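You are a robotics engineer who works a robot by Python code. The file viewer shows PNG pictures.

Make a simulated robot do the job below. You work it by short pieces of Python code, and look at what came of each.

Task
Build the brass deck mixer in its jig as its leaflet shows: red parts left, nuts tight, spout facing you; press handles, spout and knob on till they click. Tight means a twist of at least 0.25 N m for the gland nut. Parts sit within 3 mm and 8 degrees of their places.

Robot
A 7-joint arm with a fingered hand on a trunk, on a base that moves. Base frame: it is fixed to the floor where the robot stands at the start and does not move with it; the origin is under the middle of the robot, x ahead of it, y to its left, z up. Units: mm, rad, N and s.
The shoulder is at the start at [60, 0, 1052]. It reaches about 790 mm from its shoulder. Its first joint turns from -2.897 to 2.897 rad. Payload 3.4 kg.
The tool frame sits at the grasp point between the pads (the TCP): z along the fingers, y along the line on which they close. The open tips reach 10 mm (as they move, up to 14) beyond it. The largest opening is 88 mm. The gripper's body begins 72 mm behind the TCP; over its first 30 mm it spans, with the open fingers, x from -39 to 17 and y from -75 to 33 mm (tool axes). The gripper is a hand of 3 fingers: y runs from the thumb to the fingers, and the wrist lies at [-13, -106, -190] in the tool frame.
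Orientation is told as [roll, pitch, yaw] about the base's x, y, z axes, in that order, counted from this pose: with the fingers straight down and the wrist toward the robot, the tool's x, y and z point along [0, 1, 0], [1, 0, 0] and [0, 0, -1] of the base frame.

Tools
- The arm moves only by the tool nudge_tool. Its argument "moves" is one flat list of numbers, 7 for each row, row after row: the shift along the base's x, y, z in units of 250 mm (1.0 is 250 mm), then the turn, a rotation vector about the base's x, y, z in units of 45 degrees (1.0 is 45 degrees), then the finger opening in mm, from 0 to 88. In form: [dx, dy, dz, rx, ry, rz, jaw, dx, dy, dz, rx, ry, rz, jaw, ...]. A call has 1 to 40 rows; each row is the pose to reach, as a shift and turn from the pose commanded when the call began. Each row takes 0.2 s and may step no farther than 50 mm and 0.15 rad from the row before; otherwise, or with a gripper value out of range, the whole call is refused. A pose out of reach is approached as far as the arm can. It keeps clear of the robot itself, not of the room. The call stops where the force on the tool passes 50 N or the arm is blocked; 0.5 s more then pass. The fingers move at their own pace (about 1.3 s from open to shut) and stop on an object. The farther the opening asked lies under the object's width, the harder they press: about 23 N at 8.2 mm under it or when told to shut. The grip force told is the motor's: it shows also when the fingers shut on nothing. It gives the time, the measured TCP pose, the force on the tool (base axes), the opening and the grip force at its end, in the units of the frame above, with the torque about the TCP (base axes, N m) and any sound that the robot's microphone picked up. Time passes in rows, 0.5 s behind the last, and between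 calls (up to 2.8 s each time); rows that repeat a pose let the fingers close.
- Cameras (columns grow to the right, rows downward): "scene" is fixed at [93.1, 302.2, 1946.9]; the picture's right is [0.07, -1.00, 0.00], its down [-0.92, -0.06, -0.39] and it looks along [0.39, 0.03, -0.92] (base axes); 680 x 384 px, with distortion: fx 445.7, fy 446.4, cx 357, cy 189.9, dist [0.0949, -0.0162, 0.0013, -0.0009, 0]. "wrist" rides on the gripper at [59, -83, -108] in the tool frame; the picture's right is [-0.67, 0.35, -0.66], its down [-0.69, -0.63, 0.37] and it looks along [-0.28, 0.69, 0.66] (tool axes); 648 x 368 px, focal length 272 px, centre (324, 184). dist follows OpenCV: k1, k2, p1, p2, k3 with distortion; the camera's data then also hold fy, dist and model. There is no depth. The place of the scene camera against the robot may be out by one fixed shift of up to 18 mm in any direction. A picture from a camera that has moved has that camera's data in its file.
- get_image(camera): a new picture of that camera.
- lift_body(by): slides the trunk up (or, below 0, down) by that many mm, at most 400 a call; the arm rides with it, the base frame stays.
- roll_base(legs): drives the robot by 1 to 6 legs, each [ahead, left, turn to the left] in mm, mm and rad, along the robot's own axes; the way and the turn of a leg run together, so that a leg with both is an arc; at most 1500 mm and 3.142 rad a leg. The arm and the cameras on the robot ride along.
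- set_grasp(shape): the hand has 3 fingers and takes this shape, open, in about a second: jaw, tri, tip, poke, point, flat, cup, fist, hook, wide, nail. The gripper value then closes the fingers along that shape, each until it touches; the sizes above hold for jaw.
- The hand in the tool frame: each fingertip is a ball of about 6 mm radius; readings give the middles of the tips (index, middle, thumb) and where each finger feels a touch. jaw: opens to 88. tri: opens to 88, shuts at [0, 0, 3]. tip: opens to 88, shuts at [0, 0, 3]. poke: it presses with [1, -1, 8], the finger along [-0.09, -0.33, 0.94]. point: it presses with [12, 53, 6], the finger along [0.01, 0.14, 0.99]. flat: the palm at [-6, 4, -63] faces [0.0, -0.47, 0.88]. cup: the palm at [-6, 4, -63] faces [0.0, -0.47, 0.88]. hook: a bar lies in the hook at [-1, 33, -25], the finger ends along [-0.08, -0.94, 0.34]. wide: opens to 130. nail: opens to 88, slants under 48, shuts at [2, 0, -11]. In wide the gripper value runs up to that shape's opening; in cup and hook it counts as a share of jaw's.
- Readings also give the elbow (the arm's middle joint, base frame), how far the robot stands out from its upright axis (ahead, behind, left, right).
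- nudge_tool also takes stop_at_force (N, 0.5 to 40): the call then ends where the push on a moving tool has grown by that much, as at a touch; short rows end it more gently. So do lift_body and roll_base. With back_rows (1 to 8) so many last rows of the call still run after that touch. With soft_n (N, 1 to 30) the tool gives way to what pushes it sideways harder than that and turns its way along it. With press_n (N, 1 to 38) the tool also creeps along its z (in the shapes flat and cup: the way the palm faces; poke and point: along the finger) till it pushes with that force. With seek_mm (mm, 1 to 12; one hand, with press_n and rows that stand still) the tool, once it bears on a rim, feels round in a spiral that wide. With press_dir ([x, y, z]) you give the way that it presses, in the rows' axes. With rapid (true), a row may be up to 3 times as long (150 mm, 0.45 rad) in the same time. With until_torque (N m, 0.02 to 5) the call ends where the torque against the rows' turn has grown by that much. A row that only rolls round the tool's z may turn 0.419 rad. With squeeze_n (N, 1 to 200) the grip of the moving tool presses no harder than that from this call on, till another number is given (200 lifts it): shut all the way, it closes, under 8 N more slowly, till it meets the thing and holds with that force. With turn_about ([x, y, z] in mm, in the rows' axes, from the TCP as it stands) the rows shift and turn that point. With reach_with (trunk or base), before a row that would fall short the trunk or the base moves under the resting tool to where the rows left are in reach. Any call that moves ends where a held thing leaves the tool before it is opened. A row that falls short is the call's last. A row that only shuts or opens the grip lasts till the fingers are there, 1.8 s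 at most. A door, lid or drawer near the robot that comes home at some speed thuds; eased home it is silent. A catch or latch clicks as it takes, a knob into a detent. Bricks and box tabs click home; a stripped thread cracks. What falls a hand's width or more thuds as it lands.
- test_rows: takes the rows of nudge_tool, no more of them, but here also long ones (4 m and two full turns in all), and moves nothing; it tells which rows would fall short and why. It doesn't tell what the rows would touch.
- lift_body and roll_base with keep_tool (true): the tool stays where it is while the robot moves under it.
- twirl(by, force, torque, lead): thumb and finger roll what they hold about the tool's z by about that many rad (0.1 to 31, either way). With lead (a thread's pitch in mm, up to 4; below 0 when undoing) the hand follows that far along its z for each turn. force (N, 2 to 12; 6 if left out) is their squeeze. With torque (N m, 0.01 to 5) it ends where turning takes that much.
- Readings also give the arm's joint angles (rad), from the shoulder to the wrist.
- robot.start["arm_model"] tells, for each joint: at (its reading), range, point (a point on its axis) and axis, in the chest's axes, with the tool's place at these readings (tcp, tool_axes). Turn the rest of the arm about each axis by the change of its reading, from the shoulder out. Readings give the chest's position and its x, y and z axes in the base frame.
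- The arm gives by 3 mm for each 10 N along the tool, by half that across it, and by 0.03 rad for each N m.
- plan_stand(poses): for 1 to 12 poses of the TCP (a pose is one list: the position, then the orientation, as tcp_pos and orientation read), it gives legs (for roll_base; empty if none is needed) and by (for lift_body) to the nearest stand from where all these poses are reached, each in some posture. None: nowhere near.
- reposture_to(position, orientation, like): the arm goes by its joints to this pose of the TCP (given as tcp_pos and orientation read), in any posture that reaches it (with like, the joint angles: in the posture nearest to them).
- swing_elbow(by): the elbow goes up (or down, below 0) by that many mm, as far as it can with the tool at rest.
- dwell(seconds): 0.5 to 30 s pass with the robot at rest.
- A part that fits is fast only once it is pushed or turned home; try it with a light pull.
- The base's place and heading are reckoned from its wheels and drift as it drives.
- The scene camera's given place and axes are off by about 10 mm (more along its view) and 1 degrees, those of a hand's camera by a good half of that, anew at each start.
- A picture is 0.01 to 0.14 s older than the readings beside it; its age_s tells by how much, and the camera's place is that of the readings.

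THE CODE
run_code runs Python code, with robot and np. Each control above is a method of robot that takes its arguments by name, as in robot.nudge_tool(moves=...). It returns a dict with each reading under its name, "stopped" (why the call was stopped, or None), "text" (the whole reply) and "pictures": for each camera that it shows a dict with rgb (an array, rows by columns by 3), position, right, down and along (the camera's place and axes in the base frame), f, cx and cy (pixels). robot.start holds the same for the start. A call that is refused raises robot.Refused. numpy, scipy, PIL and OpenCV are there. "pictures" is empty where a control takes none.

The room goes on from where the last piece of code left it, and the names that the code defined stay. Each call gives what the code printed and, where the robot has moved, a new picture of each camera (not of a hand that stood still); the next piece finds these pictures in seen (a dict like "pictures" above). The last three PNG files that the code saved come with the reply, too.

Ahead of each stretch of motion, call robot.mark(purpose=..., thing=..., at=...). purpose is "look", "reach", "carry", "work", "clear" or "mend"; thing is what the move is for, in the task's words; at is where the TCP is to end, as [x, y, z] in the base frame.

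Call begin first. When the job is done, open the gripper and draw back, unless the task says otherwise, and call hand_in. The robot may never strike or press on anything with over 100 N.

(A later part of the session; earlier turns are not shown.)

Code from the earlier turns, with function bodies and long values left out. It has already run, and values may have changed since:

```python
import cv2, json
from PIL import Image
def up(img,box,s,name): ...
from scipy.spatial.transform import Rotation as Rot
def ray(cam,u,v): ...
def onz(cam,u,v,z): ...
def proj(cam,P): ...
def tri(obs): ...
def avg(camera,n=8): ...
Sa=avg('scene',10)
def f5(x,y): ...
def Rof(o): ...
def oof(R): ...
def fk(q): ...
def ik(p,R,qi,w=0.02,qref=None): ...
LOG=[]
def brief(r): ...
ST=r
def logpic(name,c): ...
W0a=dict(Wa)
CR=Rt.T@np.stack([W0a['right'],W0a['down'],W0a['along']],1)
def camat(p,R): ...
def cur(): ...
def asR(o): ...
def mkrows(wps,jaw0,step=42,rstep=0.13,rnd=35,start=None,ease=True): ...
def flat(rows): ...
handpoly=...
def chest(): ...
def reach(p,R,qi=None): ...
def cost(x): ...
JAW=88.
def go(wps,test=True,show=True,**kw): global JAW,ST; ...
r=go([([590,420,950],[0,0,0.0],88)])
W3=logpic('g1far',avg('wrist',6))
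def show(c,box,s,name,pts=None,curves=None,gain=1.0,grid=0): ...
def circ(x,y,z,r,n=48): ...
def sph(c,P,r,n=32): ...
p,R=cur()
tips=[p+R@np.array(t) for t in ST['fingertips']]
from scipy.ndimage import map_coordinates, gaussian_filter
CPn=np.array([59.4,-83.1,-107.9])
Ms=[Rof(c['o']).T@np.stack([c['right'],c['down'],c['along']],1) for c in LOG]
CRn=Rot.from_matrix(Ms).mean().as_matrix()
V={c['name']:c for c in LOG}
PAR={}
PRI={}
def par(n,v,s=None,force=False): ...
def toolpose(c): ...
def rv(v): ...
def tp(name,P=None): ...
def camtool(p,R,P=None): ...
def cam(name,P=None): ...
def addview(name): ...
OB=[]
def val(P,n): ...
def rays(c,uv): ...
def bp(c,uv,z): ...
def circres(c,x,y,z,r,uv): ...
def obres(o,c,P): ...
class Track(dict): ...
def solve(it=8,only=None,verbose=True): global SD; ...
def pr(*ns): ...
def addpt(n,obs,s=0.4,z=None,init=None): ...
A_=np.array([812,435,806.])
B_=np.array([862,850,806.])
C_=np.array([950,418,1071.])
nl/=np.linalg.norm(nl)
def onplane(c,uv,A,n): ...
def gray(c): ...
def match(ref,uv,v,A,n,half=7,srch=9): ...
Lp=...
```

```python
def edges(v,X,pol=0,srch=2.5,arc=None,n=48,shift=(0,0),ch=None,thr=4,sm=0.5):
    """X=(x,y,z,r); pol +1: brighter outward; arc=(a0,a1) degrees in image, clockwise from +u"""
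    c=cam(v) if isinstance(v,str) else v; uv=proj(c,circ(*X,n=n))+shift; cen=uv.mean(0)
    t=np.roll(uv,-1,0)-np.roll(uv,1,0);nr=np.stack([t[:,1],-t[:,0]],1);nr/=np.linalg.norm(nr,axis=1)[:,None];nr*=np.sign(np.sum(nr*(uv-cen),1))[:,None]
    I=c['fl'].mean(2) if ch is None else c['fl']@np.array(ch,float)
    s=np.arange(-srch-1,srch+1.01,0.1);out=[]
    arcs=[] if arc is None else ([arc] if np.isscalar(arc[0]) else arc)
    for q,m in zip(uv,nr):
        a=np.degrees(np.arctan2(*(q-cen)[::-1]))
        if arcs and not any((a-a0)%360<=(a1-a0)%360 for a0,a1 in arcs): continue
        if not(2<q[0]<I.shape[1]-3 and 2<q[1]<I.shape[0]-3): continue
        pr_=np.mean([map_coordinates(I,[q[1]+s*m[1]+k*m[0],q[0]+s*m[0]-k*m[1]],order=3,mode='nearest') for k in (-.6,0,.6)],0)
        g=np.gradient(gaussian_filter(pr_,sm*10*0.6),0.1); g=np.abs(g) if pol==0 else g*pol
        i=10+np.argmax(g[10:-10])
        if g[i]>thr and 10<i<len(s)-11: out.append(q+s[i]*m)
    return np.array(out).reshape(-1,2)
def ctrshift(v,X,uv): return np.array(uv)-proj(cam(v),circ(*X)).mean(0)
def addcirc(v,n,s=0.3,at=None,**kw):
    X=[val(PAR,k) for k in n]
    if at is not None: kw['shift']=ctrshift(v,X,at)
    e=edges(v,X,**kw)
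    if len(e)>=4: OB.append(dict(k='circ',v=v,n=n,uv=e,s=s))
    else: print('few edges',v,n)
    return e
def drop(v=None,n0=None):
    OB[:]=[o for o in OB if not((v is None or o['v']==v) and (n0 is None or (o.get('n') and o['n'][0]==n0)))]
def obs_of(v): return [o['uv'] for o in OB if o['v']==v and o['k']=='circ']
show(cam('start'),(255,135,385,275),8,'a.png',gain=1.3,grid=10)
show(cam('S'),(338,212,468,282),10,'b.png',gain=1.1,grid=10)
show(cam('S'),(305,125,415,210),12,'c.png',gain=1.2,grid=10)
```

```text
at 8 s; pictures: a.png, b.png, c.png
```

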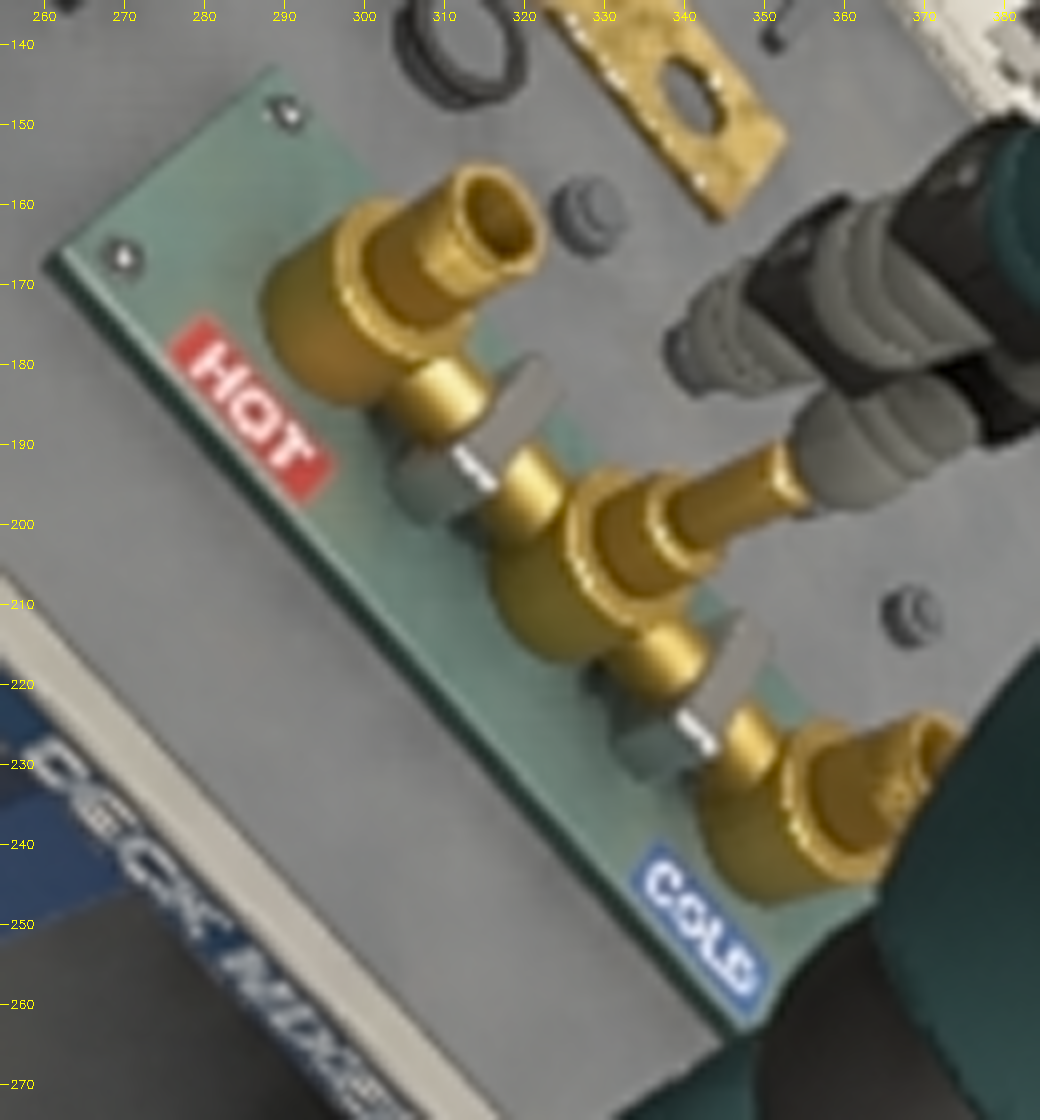

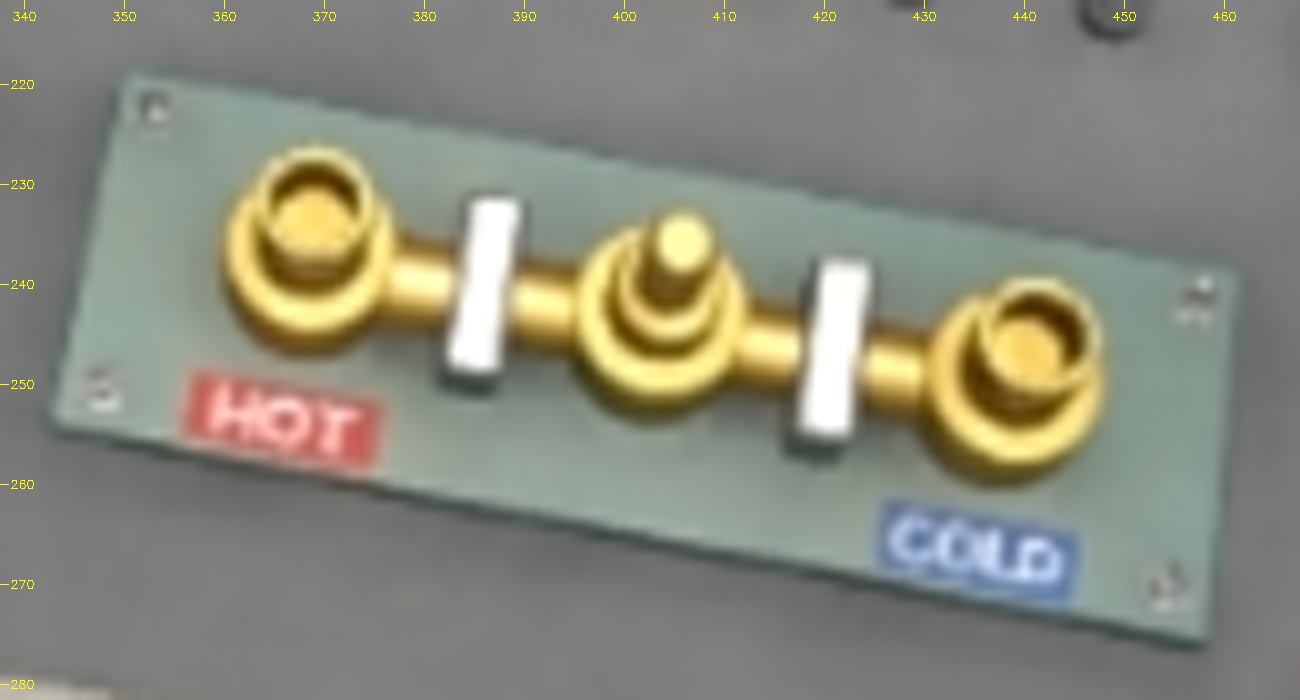

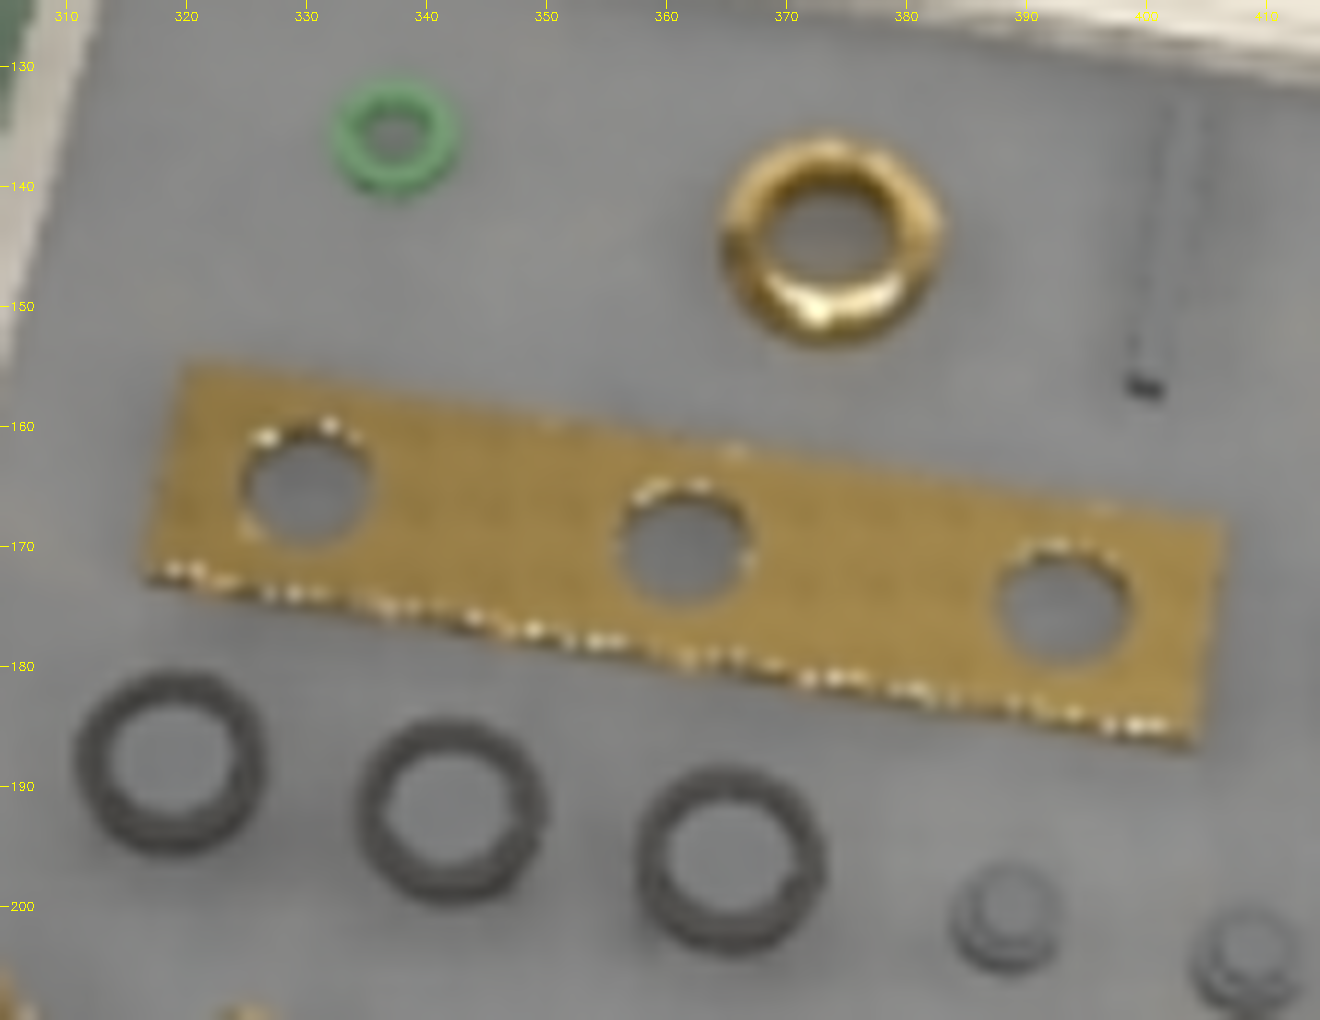

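```python
def Z(v,box,s): return lambda x,y:(v,box[0]+(x+.5)/s-.5,box[1]+(y+.5)/s-.5)
a=Z('S',(338,212),10);b=Z('start',(255,135),8)
addpt('hot',[a(283,423),b(252,410)],z='jigz');addpt('cold',[a(977,552),b(699,932)],z='jigz')
addpt('scBL',[a(153,110),b(285,112)],z='scz');addpt('scFL',[a(101,390),b(123,259)],z='scz')
addpt('pL',[a(315,203),b(498,219)],z='topz')
a=Z('S',(305,125),12);b=Z('start',(250,60),10);c=Z('g1far',(140,160),6)
addpt('green',[a(396,137),b(635,211),c(961,156)])
addpt('hL',[a(306,485),b(471,305),c(690,467)],z='plz');addpt('hM',[a(684,545),b(701,594)],z='plz');addpt('hR',[a(1064,604),b(918,868),Z('g1far',(250,130),5)(567,1093)],z='plz')
addpt('g1',[a(172,759),b(271,338)],z='gz');addpt('g2',[a(451,806),b(455,571)],z='gz');addpt('g3',[a(730,855),b(632,792)],z='gz')
addpt('cBL',[a(185,360),b(434,157),c(650,215)],z='plz',s=0.6);addpt('cBR',[a(1228,521),b(1035,918),Z('g1far',(250,130),5)(682,1066)],z='plz',s=0.6)
addpt('cFL',[a(143,577),b(313,228),c(422,432)],z='plz',s=0.6)
solve()
par('bossr',15);par('gOr',22)
e1=addcirc('g1far',('g1x','g1y','gz','bossr'),at=c(275,781)[1:],pol=-1,srch=3)
e2=addcirc('g1far',('g2x','g2y','gz','bossr'),at=c(617,1097)[1:],pol=-1,srch=3)
solve()
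pr('hex','hey','hez','hrx','hry','hrz','hf');pr('jigz','scz','topz','plz','gz','greenz','bossr','g1x','g1y','g2x','g2y','g3x','g3y','bex','bey','br');pr('sex','sey','sez','srx','sry','srz')
c_=cam('g1far');p,R=tp('g1far')
show(c_,(140,130,430,368),4,'a.png',curves=[e1,e2]+[sph(c_,p+R@np.array(t),6) for t in ST['fingertips']],gain=1.4)
```

```text
chi 11.5 n 86
chi 17.4 n 88
hex=1.062±4.5  hey=-4.693±2.3  hez=-1.381±2.9  hrx=0.002248±0.0023  hry=-0.001445±0.0028  hrz=-0.01074±0.0018  hf=-0.0004692±0.0035
jigz=818.5±4.3  scz=819.9±4.1  topz=886.3±4.0  plz=814.1±3.7  gz=818.4±3.6  greenz=807.5±4.1  bossr=14.27±0.11  g1x=562.6±2.5  g1y=433.6±4.6  g2x=555.6±2.5  g2y=369.0±4.6  g3x=548.6±2.8  g3y=305.0±4.7  bex=0.6356±2.2  bey=0.4889±1.8  br=-0.0006592±0.0019
sex=-7.253±7.2  sey=-6.991±6.5  sez=0.8843±6.9  srx=-0.00271±0.0042  sry=-0.0003908±0.0063  srz=0.01204±0.0027
at 8 s; pictures: a.png
```

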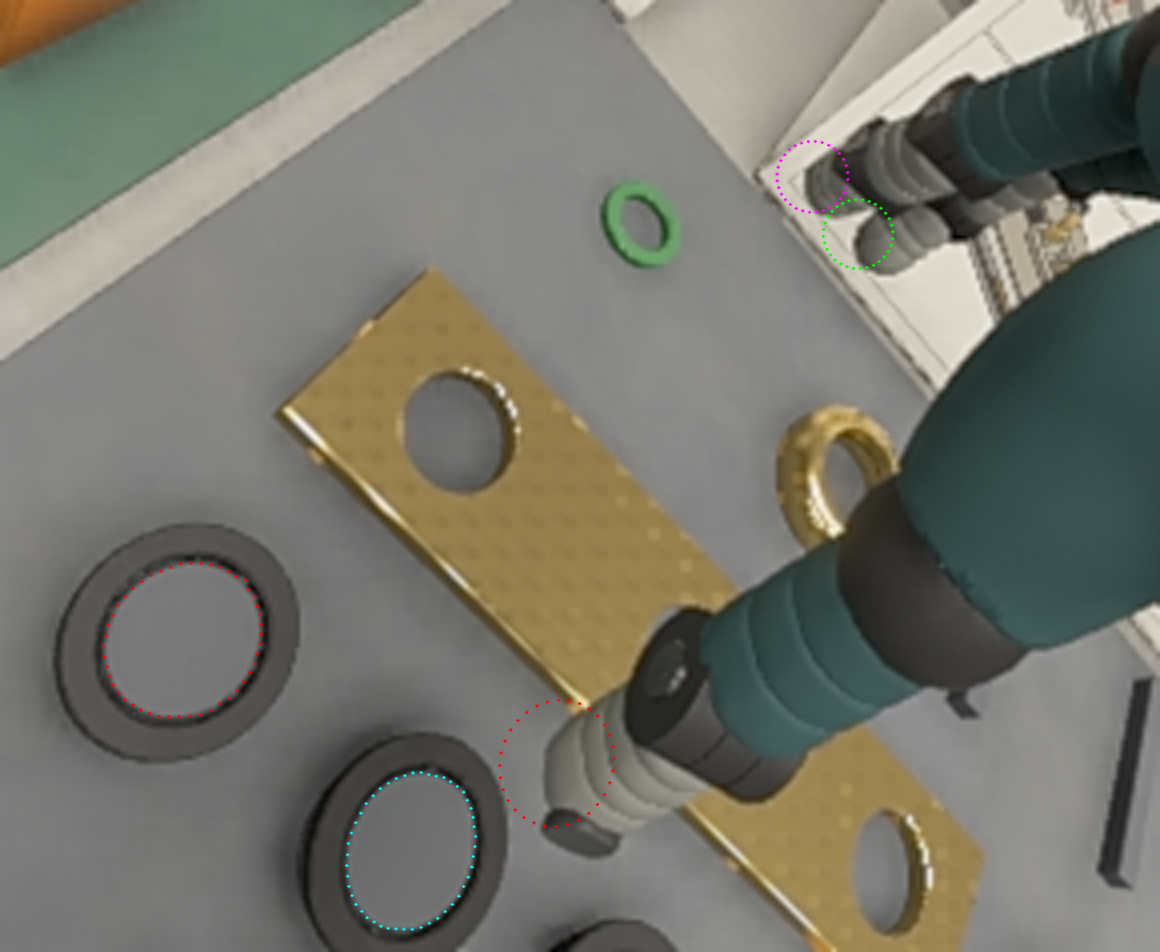

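```python
for t,uv,s in zip([[5.2,49.3,1.9],[-8.5,49.7,3.4],[0.7,-50.1,1.0]],[(348,176.2),(360.8,190.8),(288,324)],[2,2,3]):
    OB.append(dict(k='tool',v=None,n=tuple(t),uv=np.array(uv),s=s))
solve()
pr('hex','hey','hez','hrx','hry','hrz','hf');pr('jigz','topz','plz','gz','greenz','g1x','g1y','g2x','g2y','g3x','g3y','pLx','pLy')
print([o['r'] for o in OB if o['k']=='tool'])
def T(*obs): return tri([(cam(v),u,w) for v,u,w in obs])
print('h1top',T(('S',301.5,208.3),('start',261.5,78.5)),'h2',T(('S',325,212.3),('start',282.5,105)))
print('cRtop',T(('S',293.2,240.1),('start',231,93.3)),'cB',T(('S',317.2,244.5),('start',255.7,122.3)))
show(cam('stand'),(290,170,540,368),5,'a.png',gain=1.3,grid=20)
show(cam('start'),(195,65,305,160),11,'b.png',gain=1.4,grid=10)
```

```text
chi 17.8 n 91
hex=4.83±1.2  hey=-4.982±1.3  hez=0.5616±1.4  hrx=0.00236±0.0022  hry=-0.001012±0.0027  hrz=-0.01084±0.0018  hf=-0.0008211±0.0033
jigz=816.3±3.2  topz=884.2±2.9  plz=811.9±2.3  gz=816.4±2.3  greenz=805.4±2.7  g1x=562.3±1.5  g1y=437.5±1.2  g2x=555.3±1.5  g2y=372.8±1.4  g3x=548.3±1.9  g3y=308.8±1.7  pLx=424.8±2.3  pLy=291.5±1.8
[array([0.22, 0.04]), array([-0.56, -0.13]), array([0.03, 0.03])]
h1top (array([474.41, 467.64, 881.8 ]), [0.2, 0.2]) h2 (array([469.02, 407.82, 880.32]), [0.9, 0.9])
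cRtop (array([389.89, 476.26, 881.69]), [0.7, 0.7]) cB (array([383.07, 416.86, 882.65]), [0.2, 0.2])
at 8 s; pictures: a.png, b.png
```

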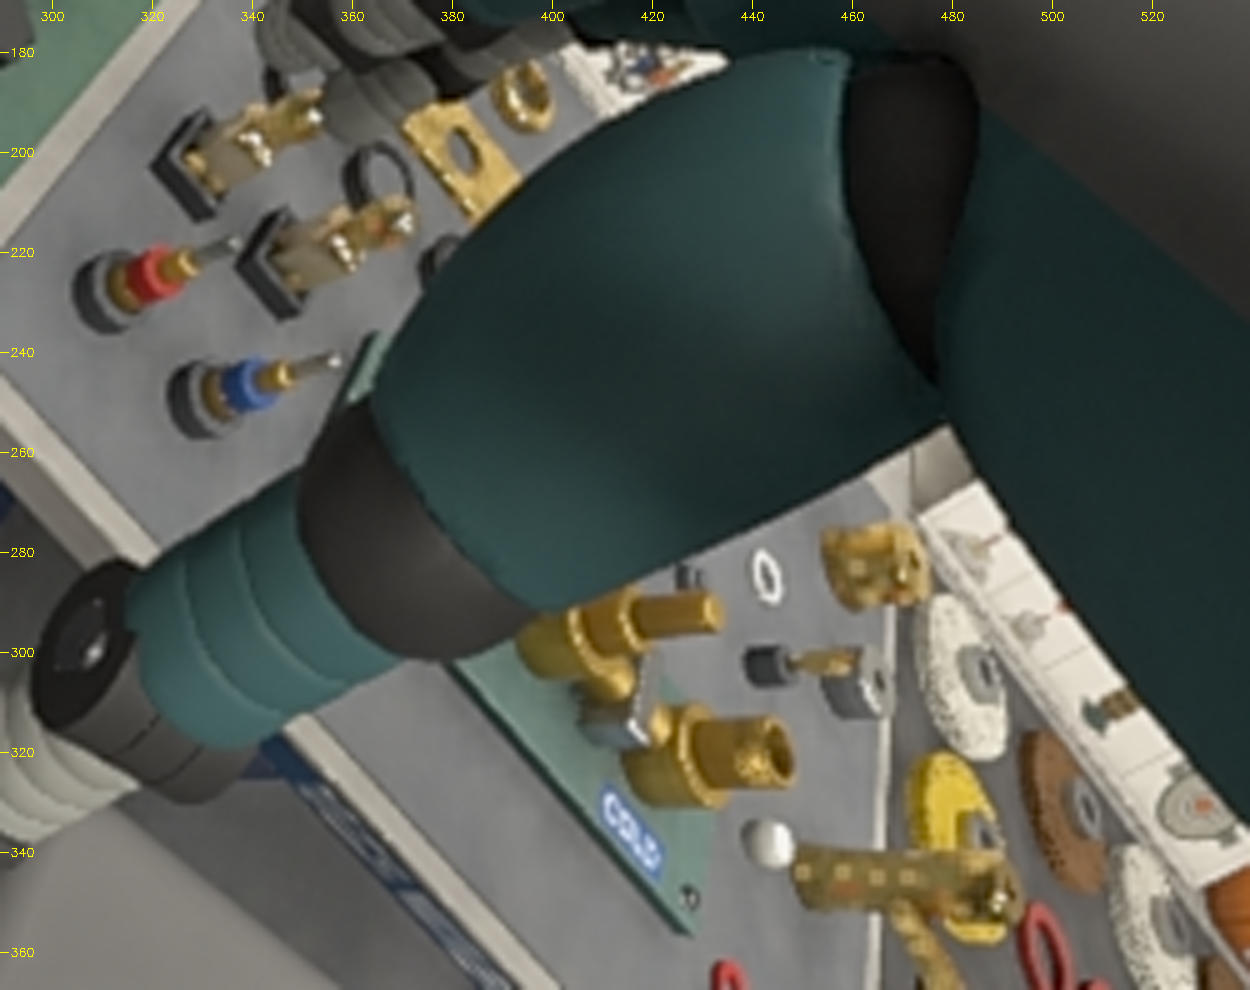

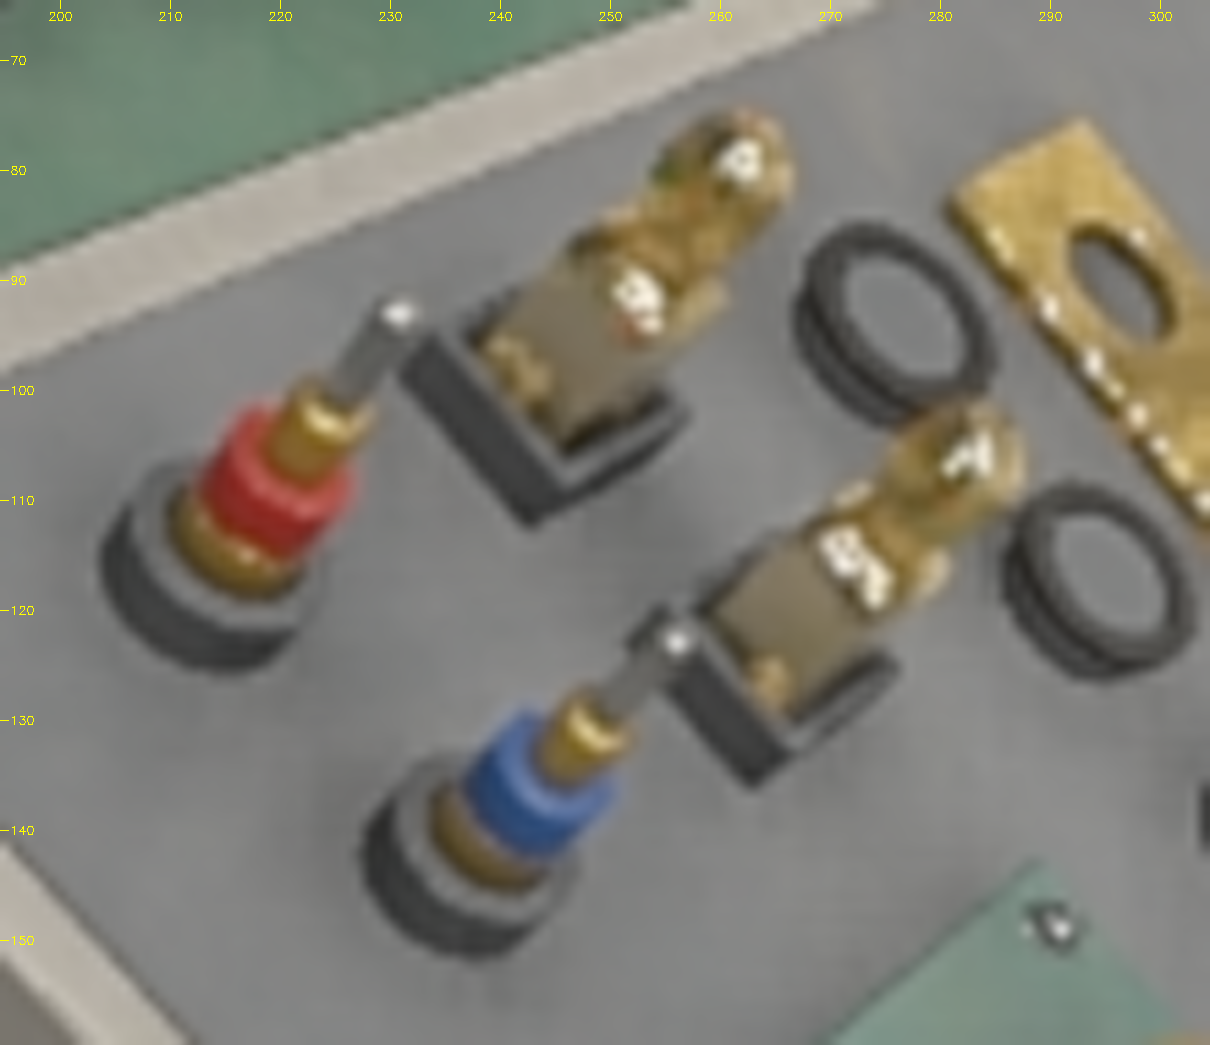

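```python
def snap(name,n=6):
    c=logpic(name,avg('wrist',n)); V[name]=c; addview(name); return cam(name)
def gcen(yaw,off=(-0.8,0)):   # world offset of the grip centre from the TCP
    return asR(yaw)@np.array([off[0],off[1],0])
robot.mark(purpose='reach',thing='gasket',at=[562,437,819])
r=go([([562,437,852],-0.45,58)]); print(r['text'])
c_=snap('g1near')
show(c_,(130,130,450,368),4,'a.png',curves=[proj(c_,circ(PAR[g+'x'],PAR[g+'y'],PAR['gz'],PAR['bossr'])) for g in ['g1','g2','g3']],gain=1.4,grid=20)
```

```text
stop: None | t 9.9 tcp [561.6, 436.2, 850.4] o [-0.004, -0.008, -0.45] F [-0.3, 0.5, -0.2] T [-0.04, 0.0, 0.0] gap 55.8 gf 0.1
time_s: 9.9
tcp_pos: [561.6, 436.2, 850.4]
orientation: [-0.004, -0.008, -0.45]
wrist_force: [-0.3, 0.5, -0.2]
ft_torque: [-0.04, 0.0, 0.0]
finger_gap: 55.8
finger_force: 0.1
shape: jaw
fingertips: [[4.9, 33.6, 4.4], [-8.7, 35.2, 2.4], [-0.1, -33.1, 3.1]]
joint angles: [-0.977, 0.73, -0.613, 1.756, -0.386, 0.415, 1.346]
elbow: [213.9, 429.8, 1225.2]
joints allow a turn about the tool's z of: [1.571, -2.967]
trunk travel left (down, up): [-525.0, 65.0]
robot x, y, heading: [29.6, 276.4, 0.002]
stands out: [586.0, 249.0, 279.0, 256.0]
chest position: [28.1, 277.7, 1051.1]
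chest axes: [[1.0, -0.0001, 0.0002], [0.0001, 1.0, -0.001], [-0.0002, 0.001, 1.0]]
at 10 s; pictures: scene, wrist, a.png
```

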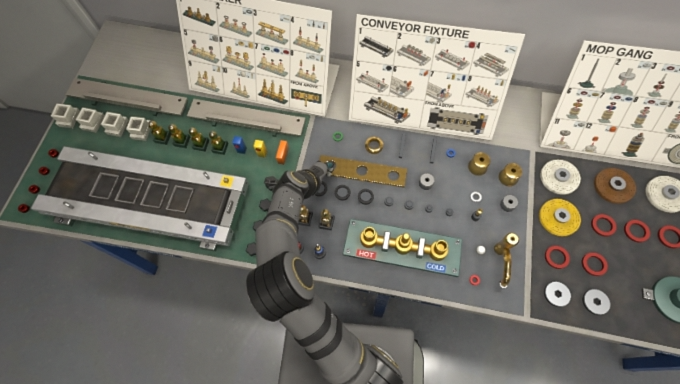

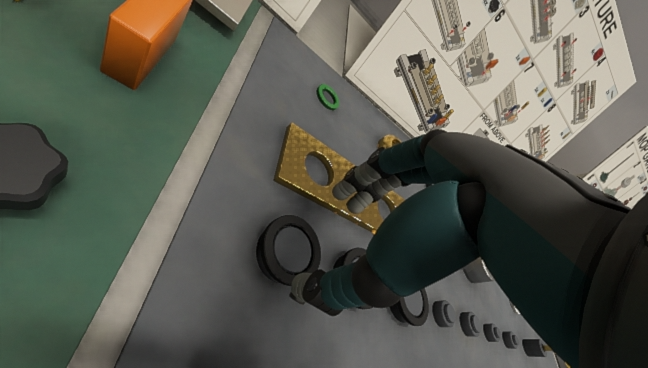

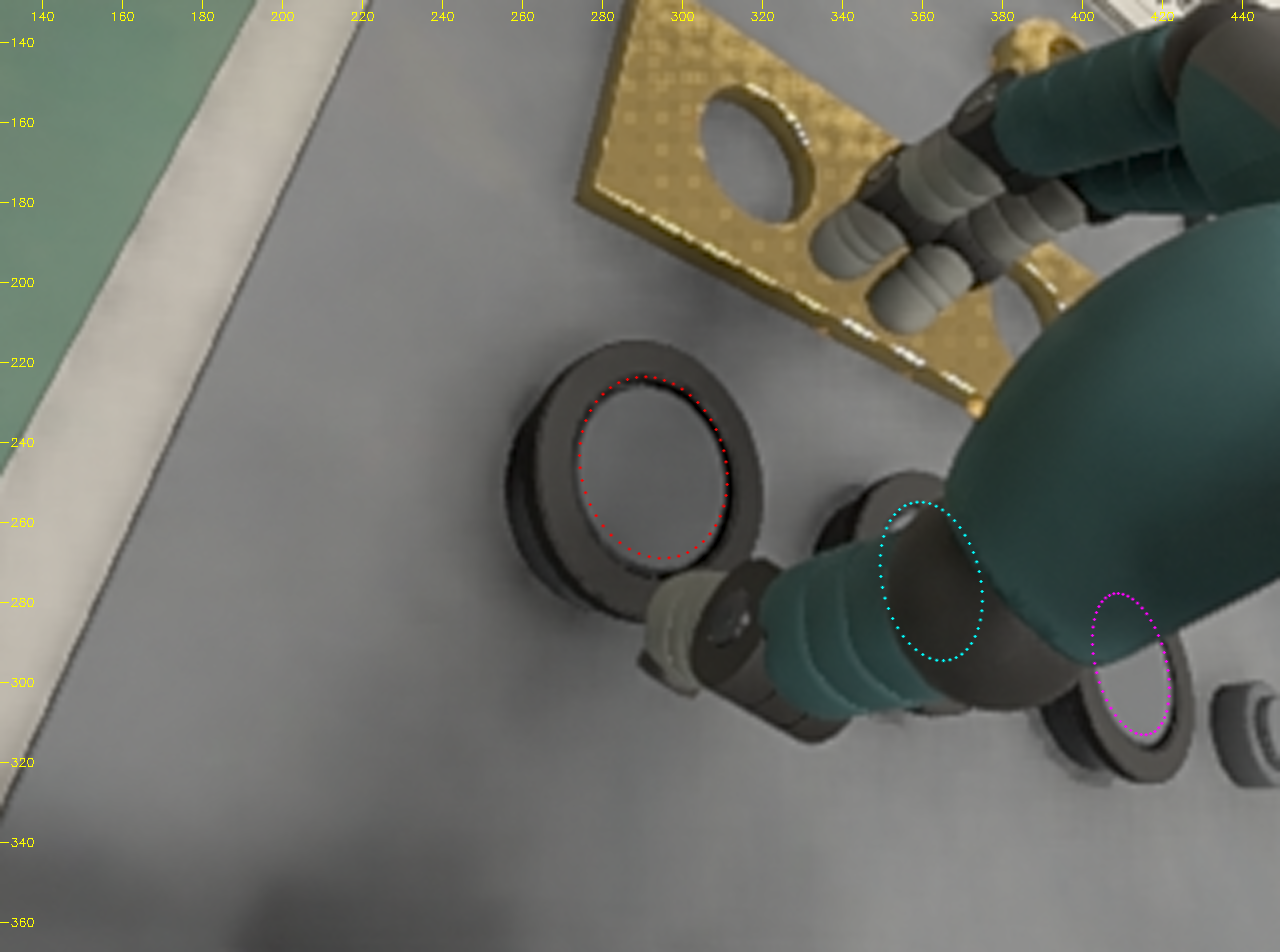

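```python
v='g1near'
e1=addcirc(v,('g1x','g1y','gz','bossr'),shift=(-0.5,1.8),pol=-1,srch=2.5)
e3=addcirc(v,('g3x','g3y','gz','bossr'),shift=(0,2),pol=-1,srch=2.5,arc=(0,170))
a=Z(v,(130,130),4); addpt('hL',[a(757,153)],z='plz',s=0.6); addpt('cFL',[a(592,188)],z='plz',s=0.8)
show(cam(v),(270,70,370,190),9,'b.png',gain=1.3,grid=10)
solve()
par('gtop',PAR['gz']); par('gOr',21)
e4=addcirc(v,('g1x','g1y','gtop','gOr'),pol=1,srch=3,arc=(240,30))
e5=addcirc('g1far',('g1x','g1y','gtop','gOr'),pol=1,srch=3,arc=(270,100))
e6=addcirc(v,('g1x','g1y','gtop','gOr'),pol=-1,srch=2.5,arc=(120,190),thr=1.5)
solve()
pr('hex','hey','hez','hrx','hry','hrz','hf');pr('jigz','topz','plz','gz','gtop','gOr','bossr','greenz','g1x','g1y','g2x','g2y','g3x','g3y','pLx','pLy')
c_=cam(v);p,R=tp(v)
show(c_,(245,160,385,320),7,'a.png',curves=[e1,e4,e6]+[sph(c_,p+R@np.array(t),5) for t in ST['fingertips']],gain=2.2)
```

```text
chi 23.7 n 95
chi 32.7 n 98
hex=5.731±0.93  hey=-5.594±1.1  hez=-0.4048±1.3  hrx=0.003514±0.0019  hry=0.0002257±0.0019  hrz=-0.01052±0.0017  hf=-0.001034±0.0031
jigz=816.4±2.6  topz=884.4±2.5  plz=811.6±1.6  gz=817.1±1.5  gtop=817.8±1.5  gOr=21.91±0.12  bossr=14.24±0.079  greenz=805.5±2.4  g1x=560.8±0.9  g1y=438.7±1.0  g2x=553.8±0.9  g2y=374.1±1.1  g3x=546.6±1.0  g3y=309.6±1.4  pLx=423.6±2.0  pLy=292.4±1.5
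at 10 s; pictures: b.png, a.png
```

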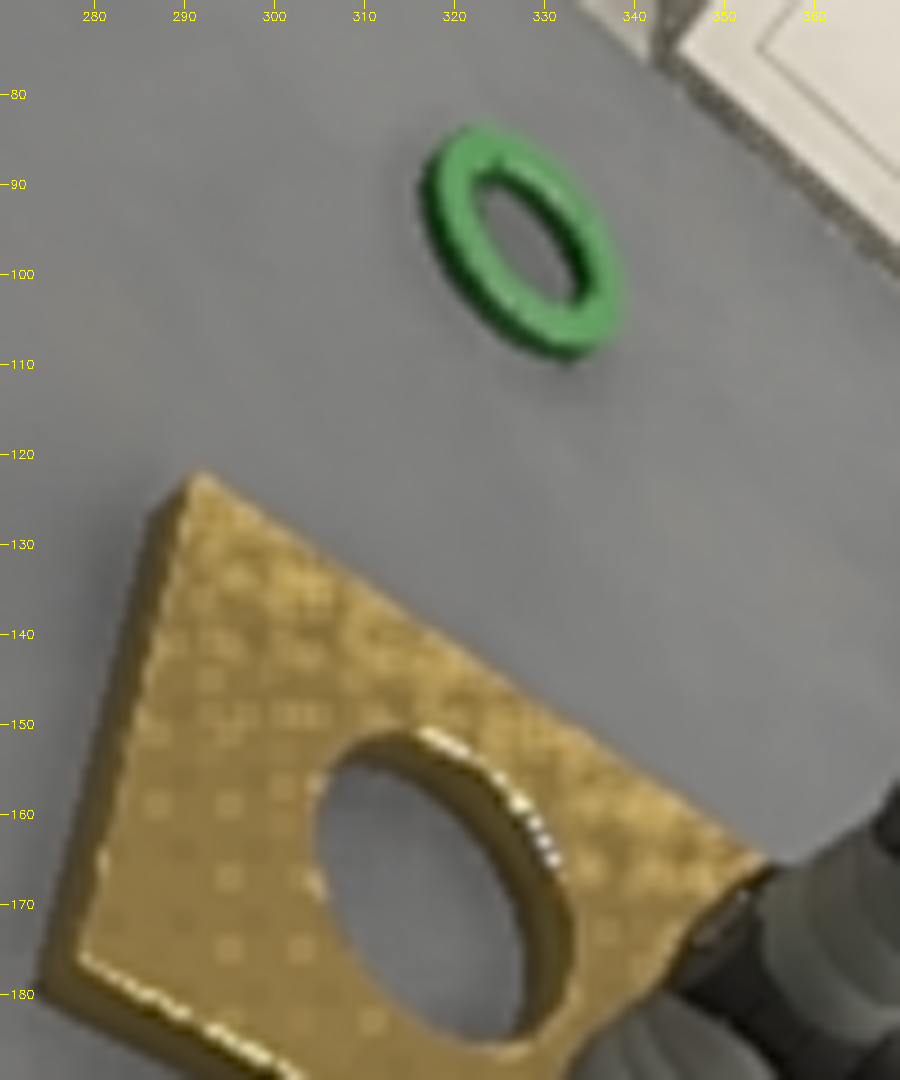

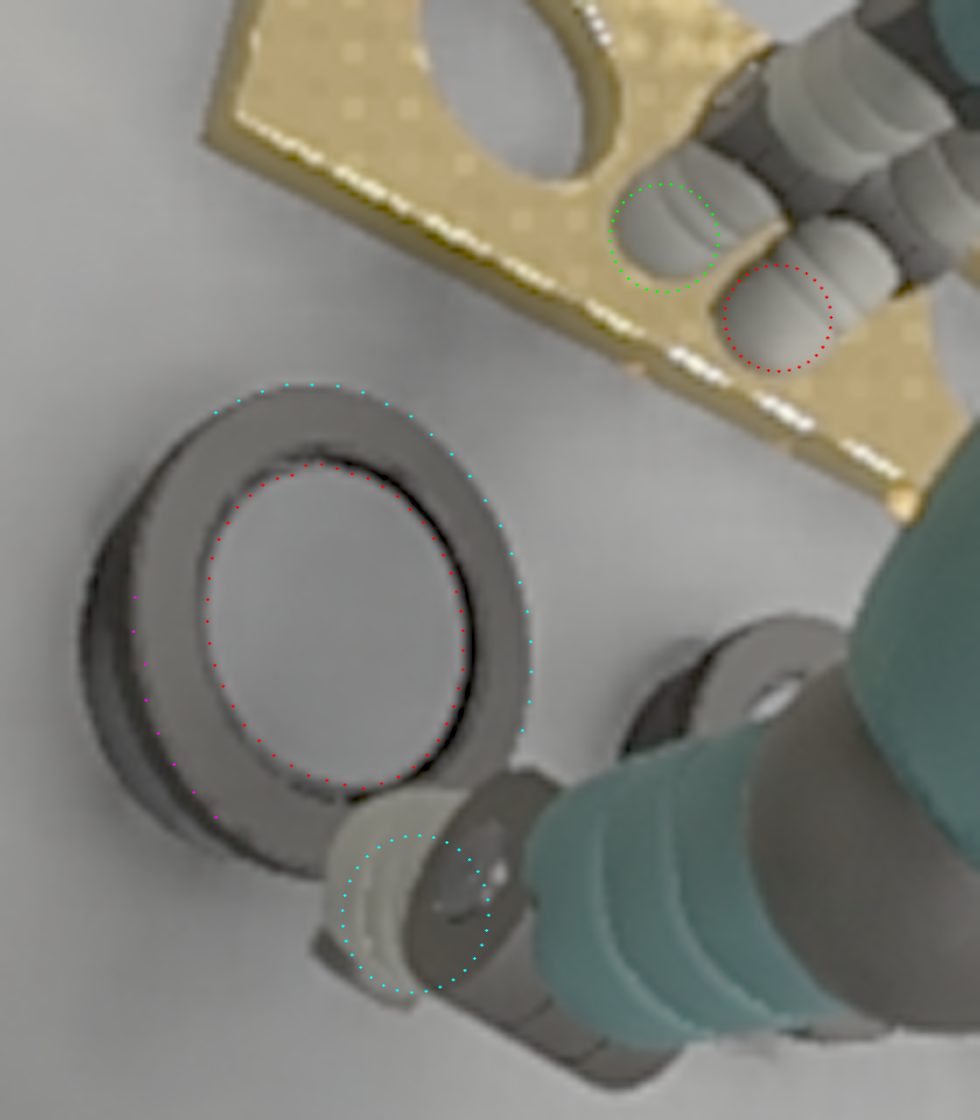

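```python
addpt('green',[Z('g1near',(270,70),9)(520,243)],s=0.4); addpt('cBL',[Z('g1near',(270,70),9)(200,472)],z='plz',s=0.6); solve(); pr('g1x','g1y','gtop','greenx','greeny','greenz')
tgt=np.array([PAR['g1x'],PAR['g1y'],819.2])-gcen(-0.45,(-1.2,0.5))
r=go([(tgt,-0.45,56)],step=12,stop_at_force=5); print(tgt,r['fingertips'])
c_=snap('g1at');p,R=tp('g1at')
show(c_,(245,160,405,320),6,'a.png',curves=[proj(c_,circ(PAR['g1x'],PAR['g1y'],PAR['gtop'],21.9)),proj(c_,circ(PAR['g1x'],PAR['g1y'],PAR['gz'],14.24))]+[sph(c_,p+R@np.array(t),5) for t in ST['fingertips']],gain=2.0)
```

```text
chi 34.1 n 100
g1x=560.7±0.9  g1y=438.6±1.0  gtop=817.7±1.5  greenx=733.1±1.6  greeny=404.8±1.2  greenz=805.8±1.8
stop: None | t 11.8 tcp [560.7, 443.1, 818.2] o [-0.002, 0.003, -0.449] F [-0.4, -0.4, 0.2] T [0.0, -0.01, 0.0] gap 56.5 gf 0.1
[560.8  439.92 819.2 ] [[5.0, 34.1, 3.2], [-8.7, 34.5, 2.1], [0.0, -35.0, 2.5]]
at 12 s; pictures: scene, wrist, a.png
```

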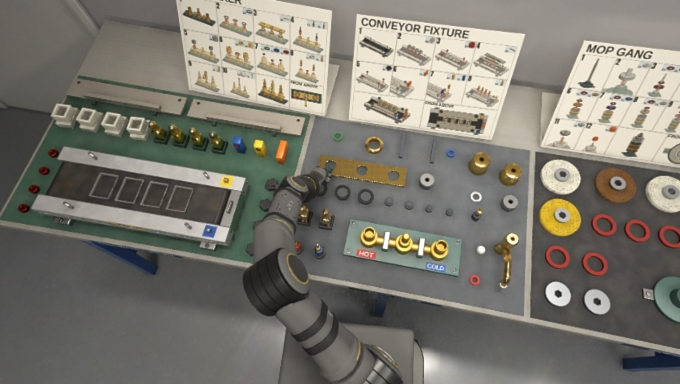

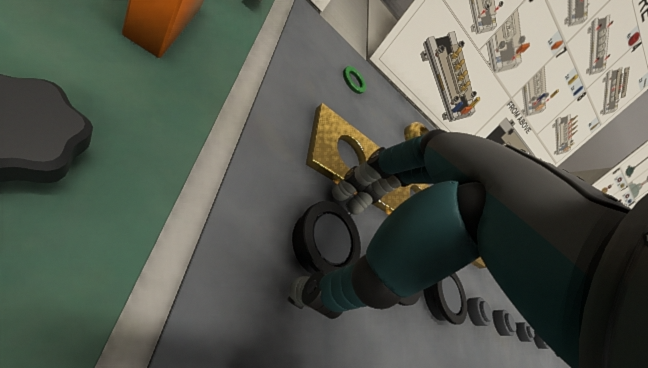

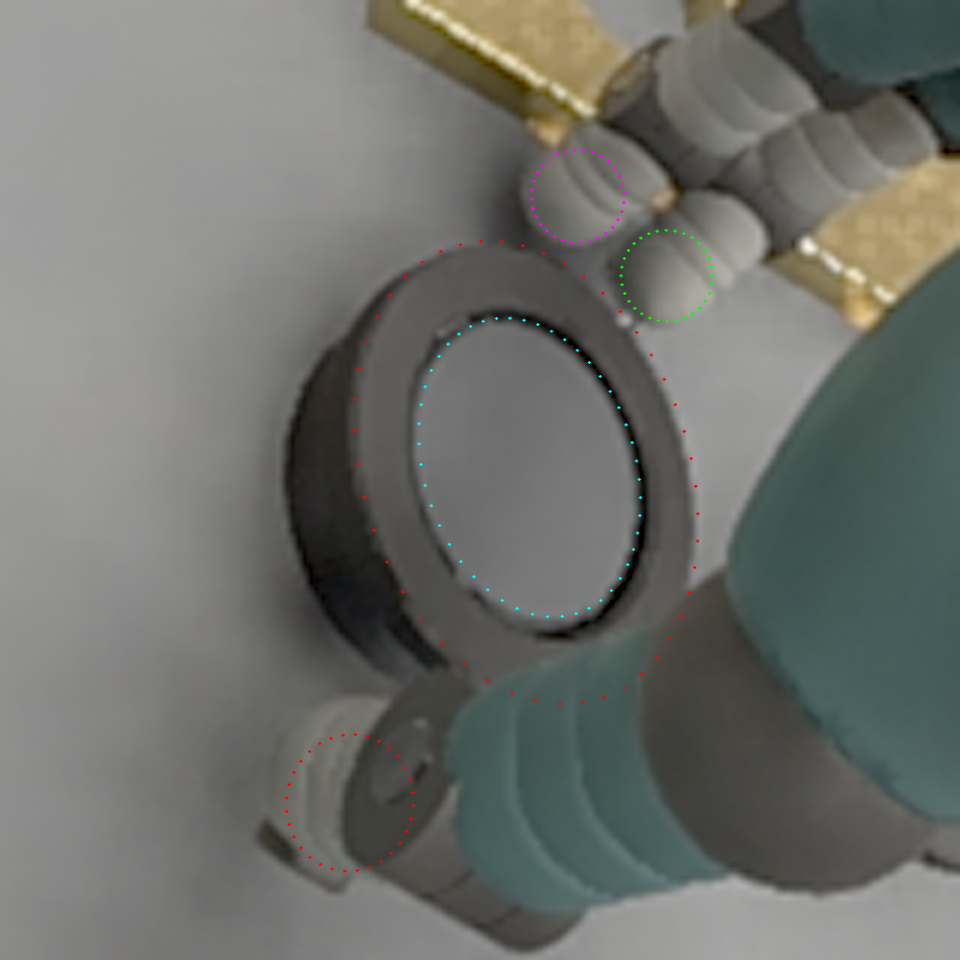

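```python
def rawpose(c):
    M=Rot.from_matrix(np.stack([c['right'],c['down'],c['along']],1)).as_matrix(); Ra=M@CRn.T; return c['position']-Ra@CPn,Ra
for c in LOG:
    pa,Ra=rawpose(c); print(c['name'],pa,c['tcp'],oof(Ra)*1000,c['o']*1000)
for k in ['wrist']:
    print(rawpose(seen[k])[0], [rawpose(robot.get_image(camera='wrist')['pictures']['wrist'])[0] for i in range(3)])
print(rawpose(ST['pictures']['wrist'])[0] if ST['pictures'] else None)
```

```text
start [ 133.5   333.57 1110.11] [ 134.   333.3 1109.8] [-1.88 -1.12 -0.3 ] [-1. -1.  0.]
stand [ 162.93  609.9  1109.2 ] [ 163.5  610.6 1108.4] [-3.83 -2.02  0.15] [-3. -3.  0.]
leaf [ 714.76  521.42 1085.84] [ 714.8  521.1 1086.4] [   0.13 -476.61  182.  ] [  -1. -478.  180.]
g1far [592.51 417.57 951.28] [591.3 417.3 951.8] [ 4.66  1.76 -1.64] [5. 4. 0.]
g1near [560.   436.7  849.13] [561.6 436.2 850.4] [  -2.77   -8.   -450.43] [  -4.   -8. -450.]
g1at [559.11 440.63 818.99] [560.7 443.1 818.2] [  -2.89    5.86 -448.57] [  -2.    3. -449.]
[559.11 440.63 818.99] [array([559.11, 440.63, 818.99]), array([559.11, 440.63, 818.99]), array([559.11, 440.63, 818.99])]
None
at 12 s; pictures: none, as the robot has not moved
```

```python
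def addview(name):
    for k in 'xyz': par(name+'_'+k,0,0.7); par(name+'_r'+k,0,0.0014)
for n in PRI:
    if n[-2:] in('_x','_y','_z'): PRI[n]=(0,0.7)
v='g1at'
e1=addcirc(v,('g1x','g1y','gz','bossr'),pol=-1,srch=2.5,arc=(170,100))
e4=addcirc(v,('g1x','g1y','gtop','gOr'),pol=1,srch=2.5,arc=[(230,280),(330,15)])
e3=addcirc(v,('g3x','g3y','gz','bossr'),pol=-1,srch=2.5,arc=(320,200))
show(cam(v),(295,55,385,190),8,'b.png',gain=1.3,grid=10,pts=proj(cam(v),[[PAR['greenx'],PAR['greeny'],PAR['greenz']],[PAR['cBLx'],PAR['cBLy'],PAR['plz']],[PAR['cFLx'],PAR['cFLy'],PAR['plz']]]))
solve()
pr('hex','hey','hez','hrx','hry','hrz','hf','gtop','g1x','g1y')
for n in ['leaf','g1far','g1near','g1at']: print(n,tp(n)[0],oof(tp(n)[1])*1000)
p,R=tp(v); print('gasket in tool',R.T@(np.array([PAR['g1x'],PAR['g1y'],PAR['gtop']])-p))
```

```text
chi 45.0 n 103
hex=5.601±0.96  hey=-5.579±1.1  hez=-0.5115±1.3  hrx=0.003538±0.002  hry=0.0005589±0.0019  hrz=-0.0102±0.002  hf=-0.0009245±0.0031  gtop=817.7±1.5  g1x=560.6±0.9  g1y=438.7±1.1
leaf [ 714.81  521.   1086.05] [  -0.47 -477.24  180.81]
g1far [591.32 417.69 951.16] [ 4.99  2.99 -0.41]
g1near [561.04 436.7  850.  ] [  -3.67   -8.26 -449.87]
g1at [560.31 441.61 818.7 ] [  -2.15    4.45 -449.22]
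gasket in tool [-2.46  1.52  0.96]
at 12 s; pictures: b.png
```

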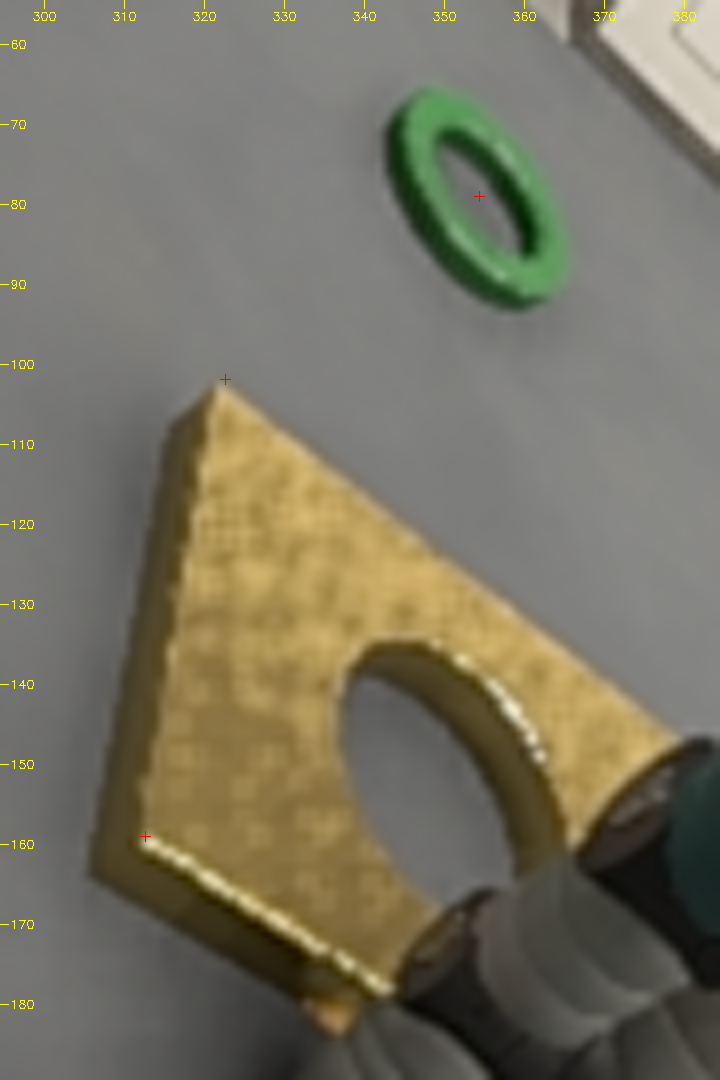

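```python
CMD=[np.array([560.0,442.0,818.0]),Rof([0,0,-0.45])]
def send(rows,show=True,**kw):
    global ST,JAW
    r=robot.nudge_tool(moves=flat(rows),**kw); ST=r; JAW=float(rows[-1][6])
    if r['stopped'] or 'press_n' in kw or 'soft_n' in kw:
        CMD[0]=np.array(r['tcp_pos'],float); CMD[1]=Rof(r['orientation']) if ('soft_n' in kw or 'until_torque' in kw) else rv(np.array(rows[-1][3:6])*np.pi/4)@CMD[1]
    else:
        CMD[0]=CMD[0]+np.array(rows[-1][:3])*250; CMD[1]=rv(np.array(rows[-1][3:6])*np.pi/4)@CMD[1]
    if show:
        brief(r)
        ex=[l for l in r['text'].split('\n') if not l.startswith(('time_s','tcp_pos','orientation','wrist_force','ft_torque','finger_gap','finger_force','shape','joint angles','elbow','trunk travel','robot x','stands out','chest','joints allow'))]
        print('   ',' | '.join(ex))
    return r
def go(wps,test=True,show=True,**kw):
    mk={k:kw.pop(k) for k in ['step','rstep','rnd','ease'] if k in kw}
    hold=kw.pop('hold',0); j0=kw.pop('jaw0',JAW)
    rows=mkrows(wps,j0,start=CMD,**mk)
    if hold: rows=np.vstack([rows]+[rows[-1:]]*hold)
    if test:
        t=robot.test_rows(moves=flat(rows))
        if test=='only' or 'every row is in reach' not in t['text']:
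            print('TEST:',len(rows),t['text'])
            if test=='only': return None
            raise RuntimeError('not in reach')
    return send(rows,show=show,**kw)
def grip(jaw,d=(0,0,0),n=1,**kw):
    return send(np.array([np.r_[np.array(d)/250,0,0,0,jaw]]*n),**kw)
robot.mark(purpose='reach',thing='gasket',at=[561,441,819])
r=grip(0,d=CMD[1]@np.array([-0.7,1.2,0]),n=3,squeeze_n=8)
c_=snap('g1held')
show(c_,(245,160,405,320),6,'a.png',gain=2.0)
```

```text
stop: None | t 13.0 tcp [562.2, 440.6, 820.8] o [-0.002, 0.003, -0.449] F [0.6, -0.8, 1.2] T [-0.03, -0.02, -0.02] gap 39.0 gf 6.9
    mean force: [0.46, -0.24, 0.3] | fingertips: [[5.1, 24.3, 4.1], [-9.5, 24.3, 3.8], [0.0, -28.1, 2.9]] | touch: [[3.8, 20.4, 4.3], [-9.3, 20.6, 3.9], [-0.1, -22.6, 2.9]]
at 13 s; pictures: scene, wrist, a.png
```

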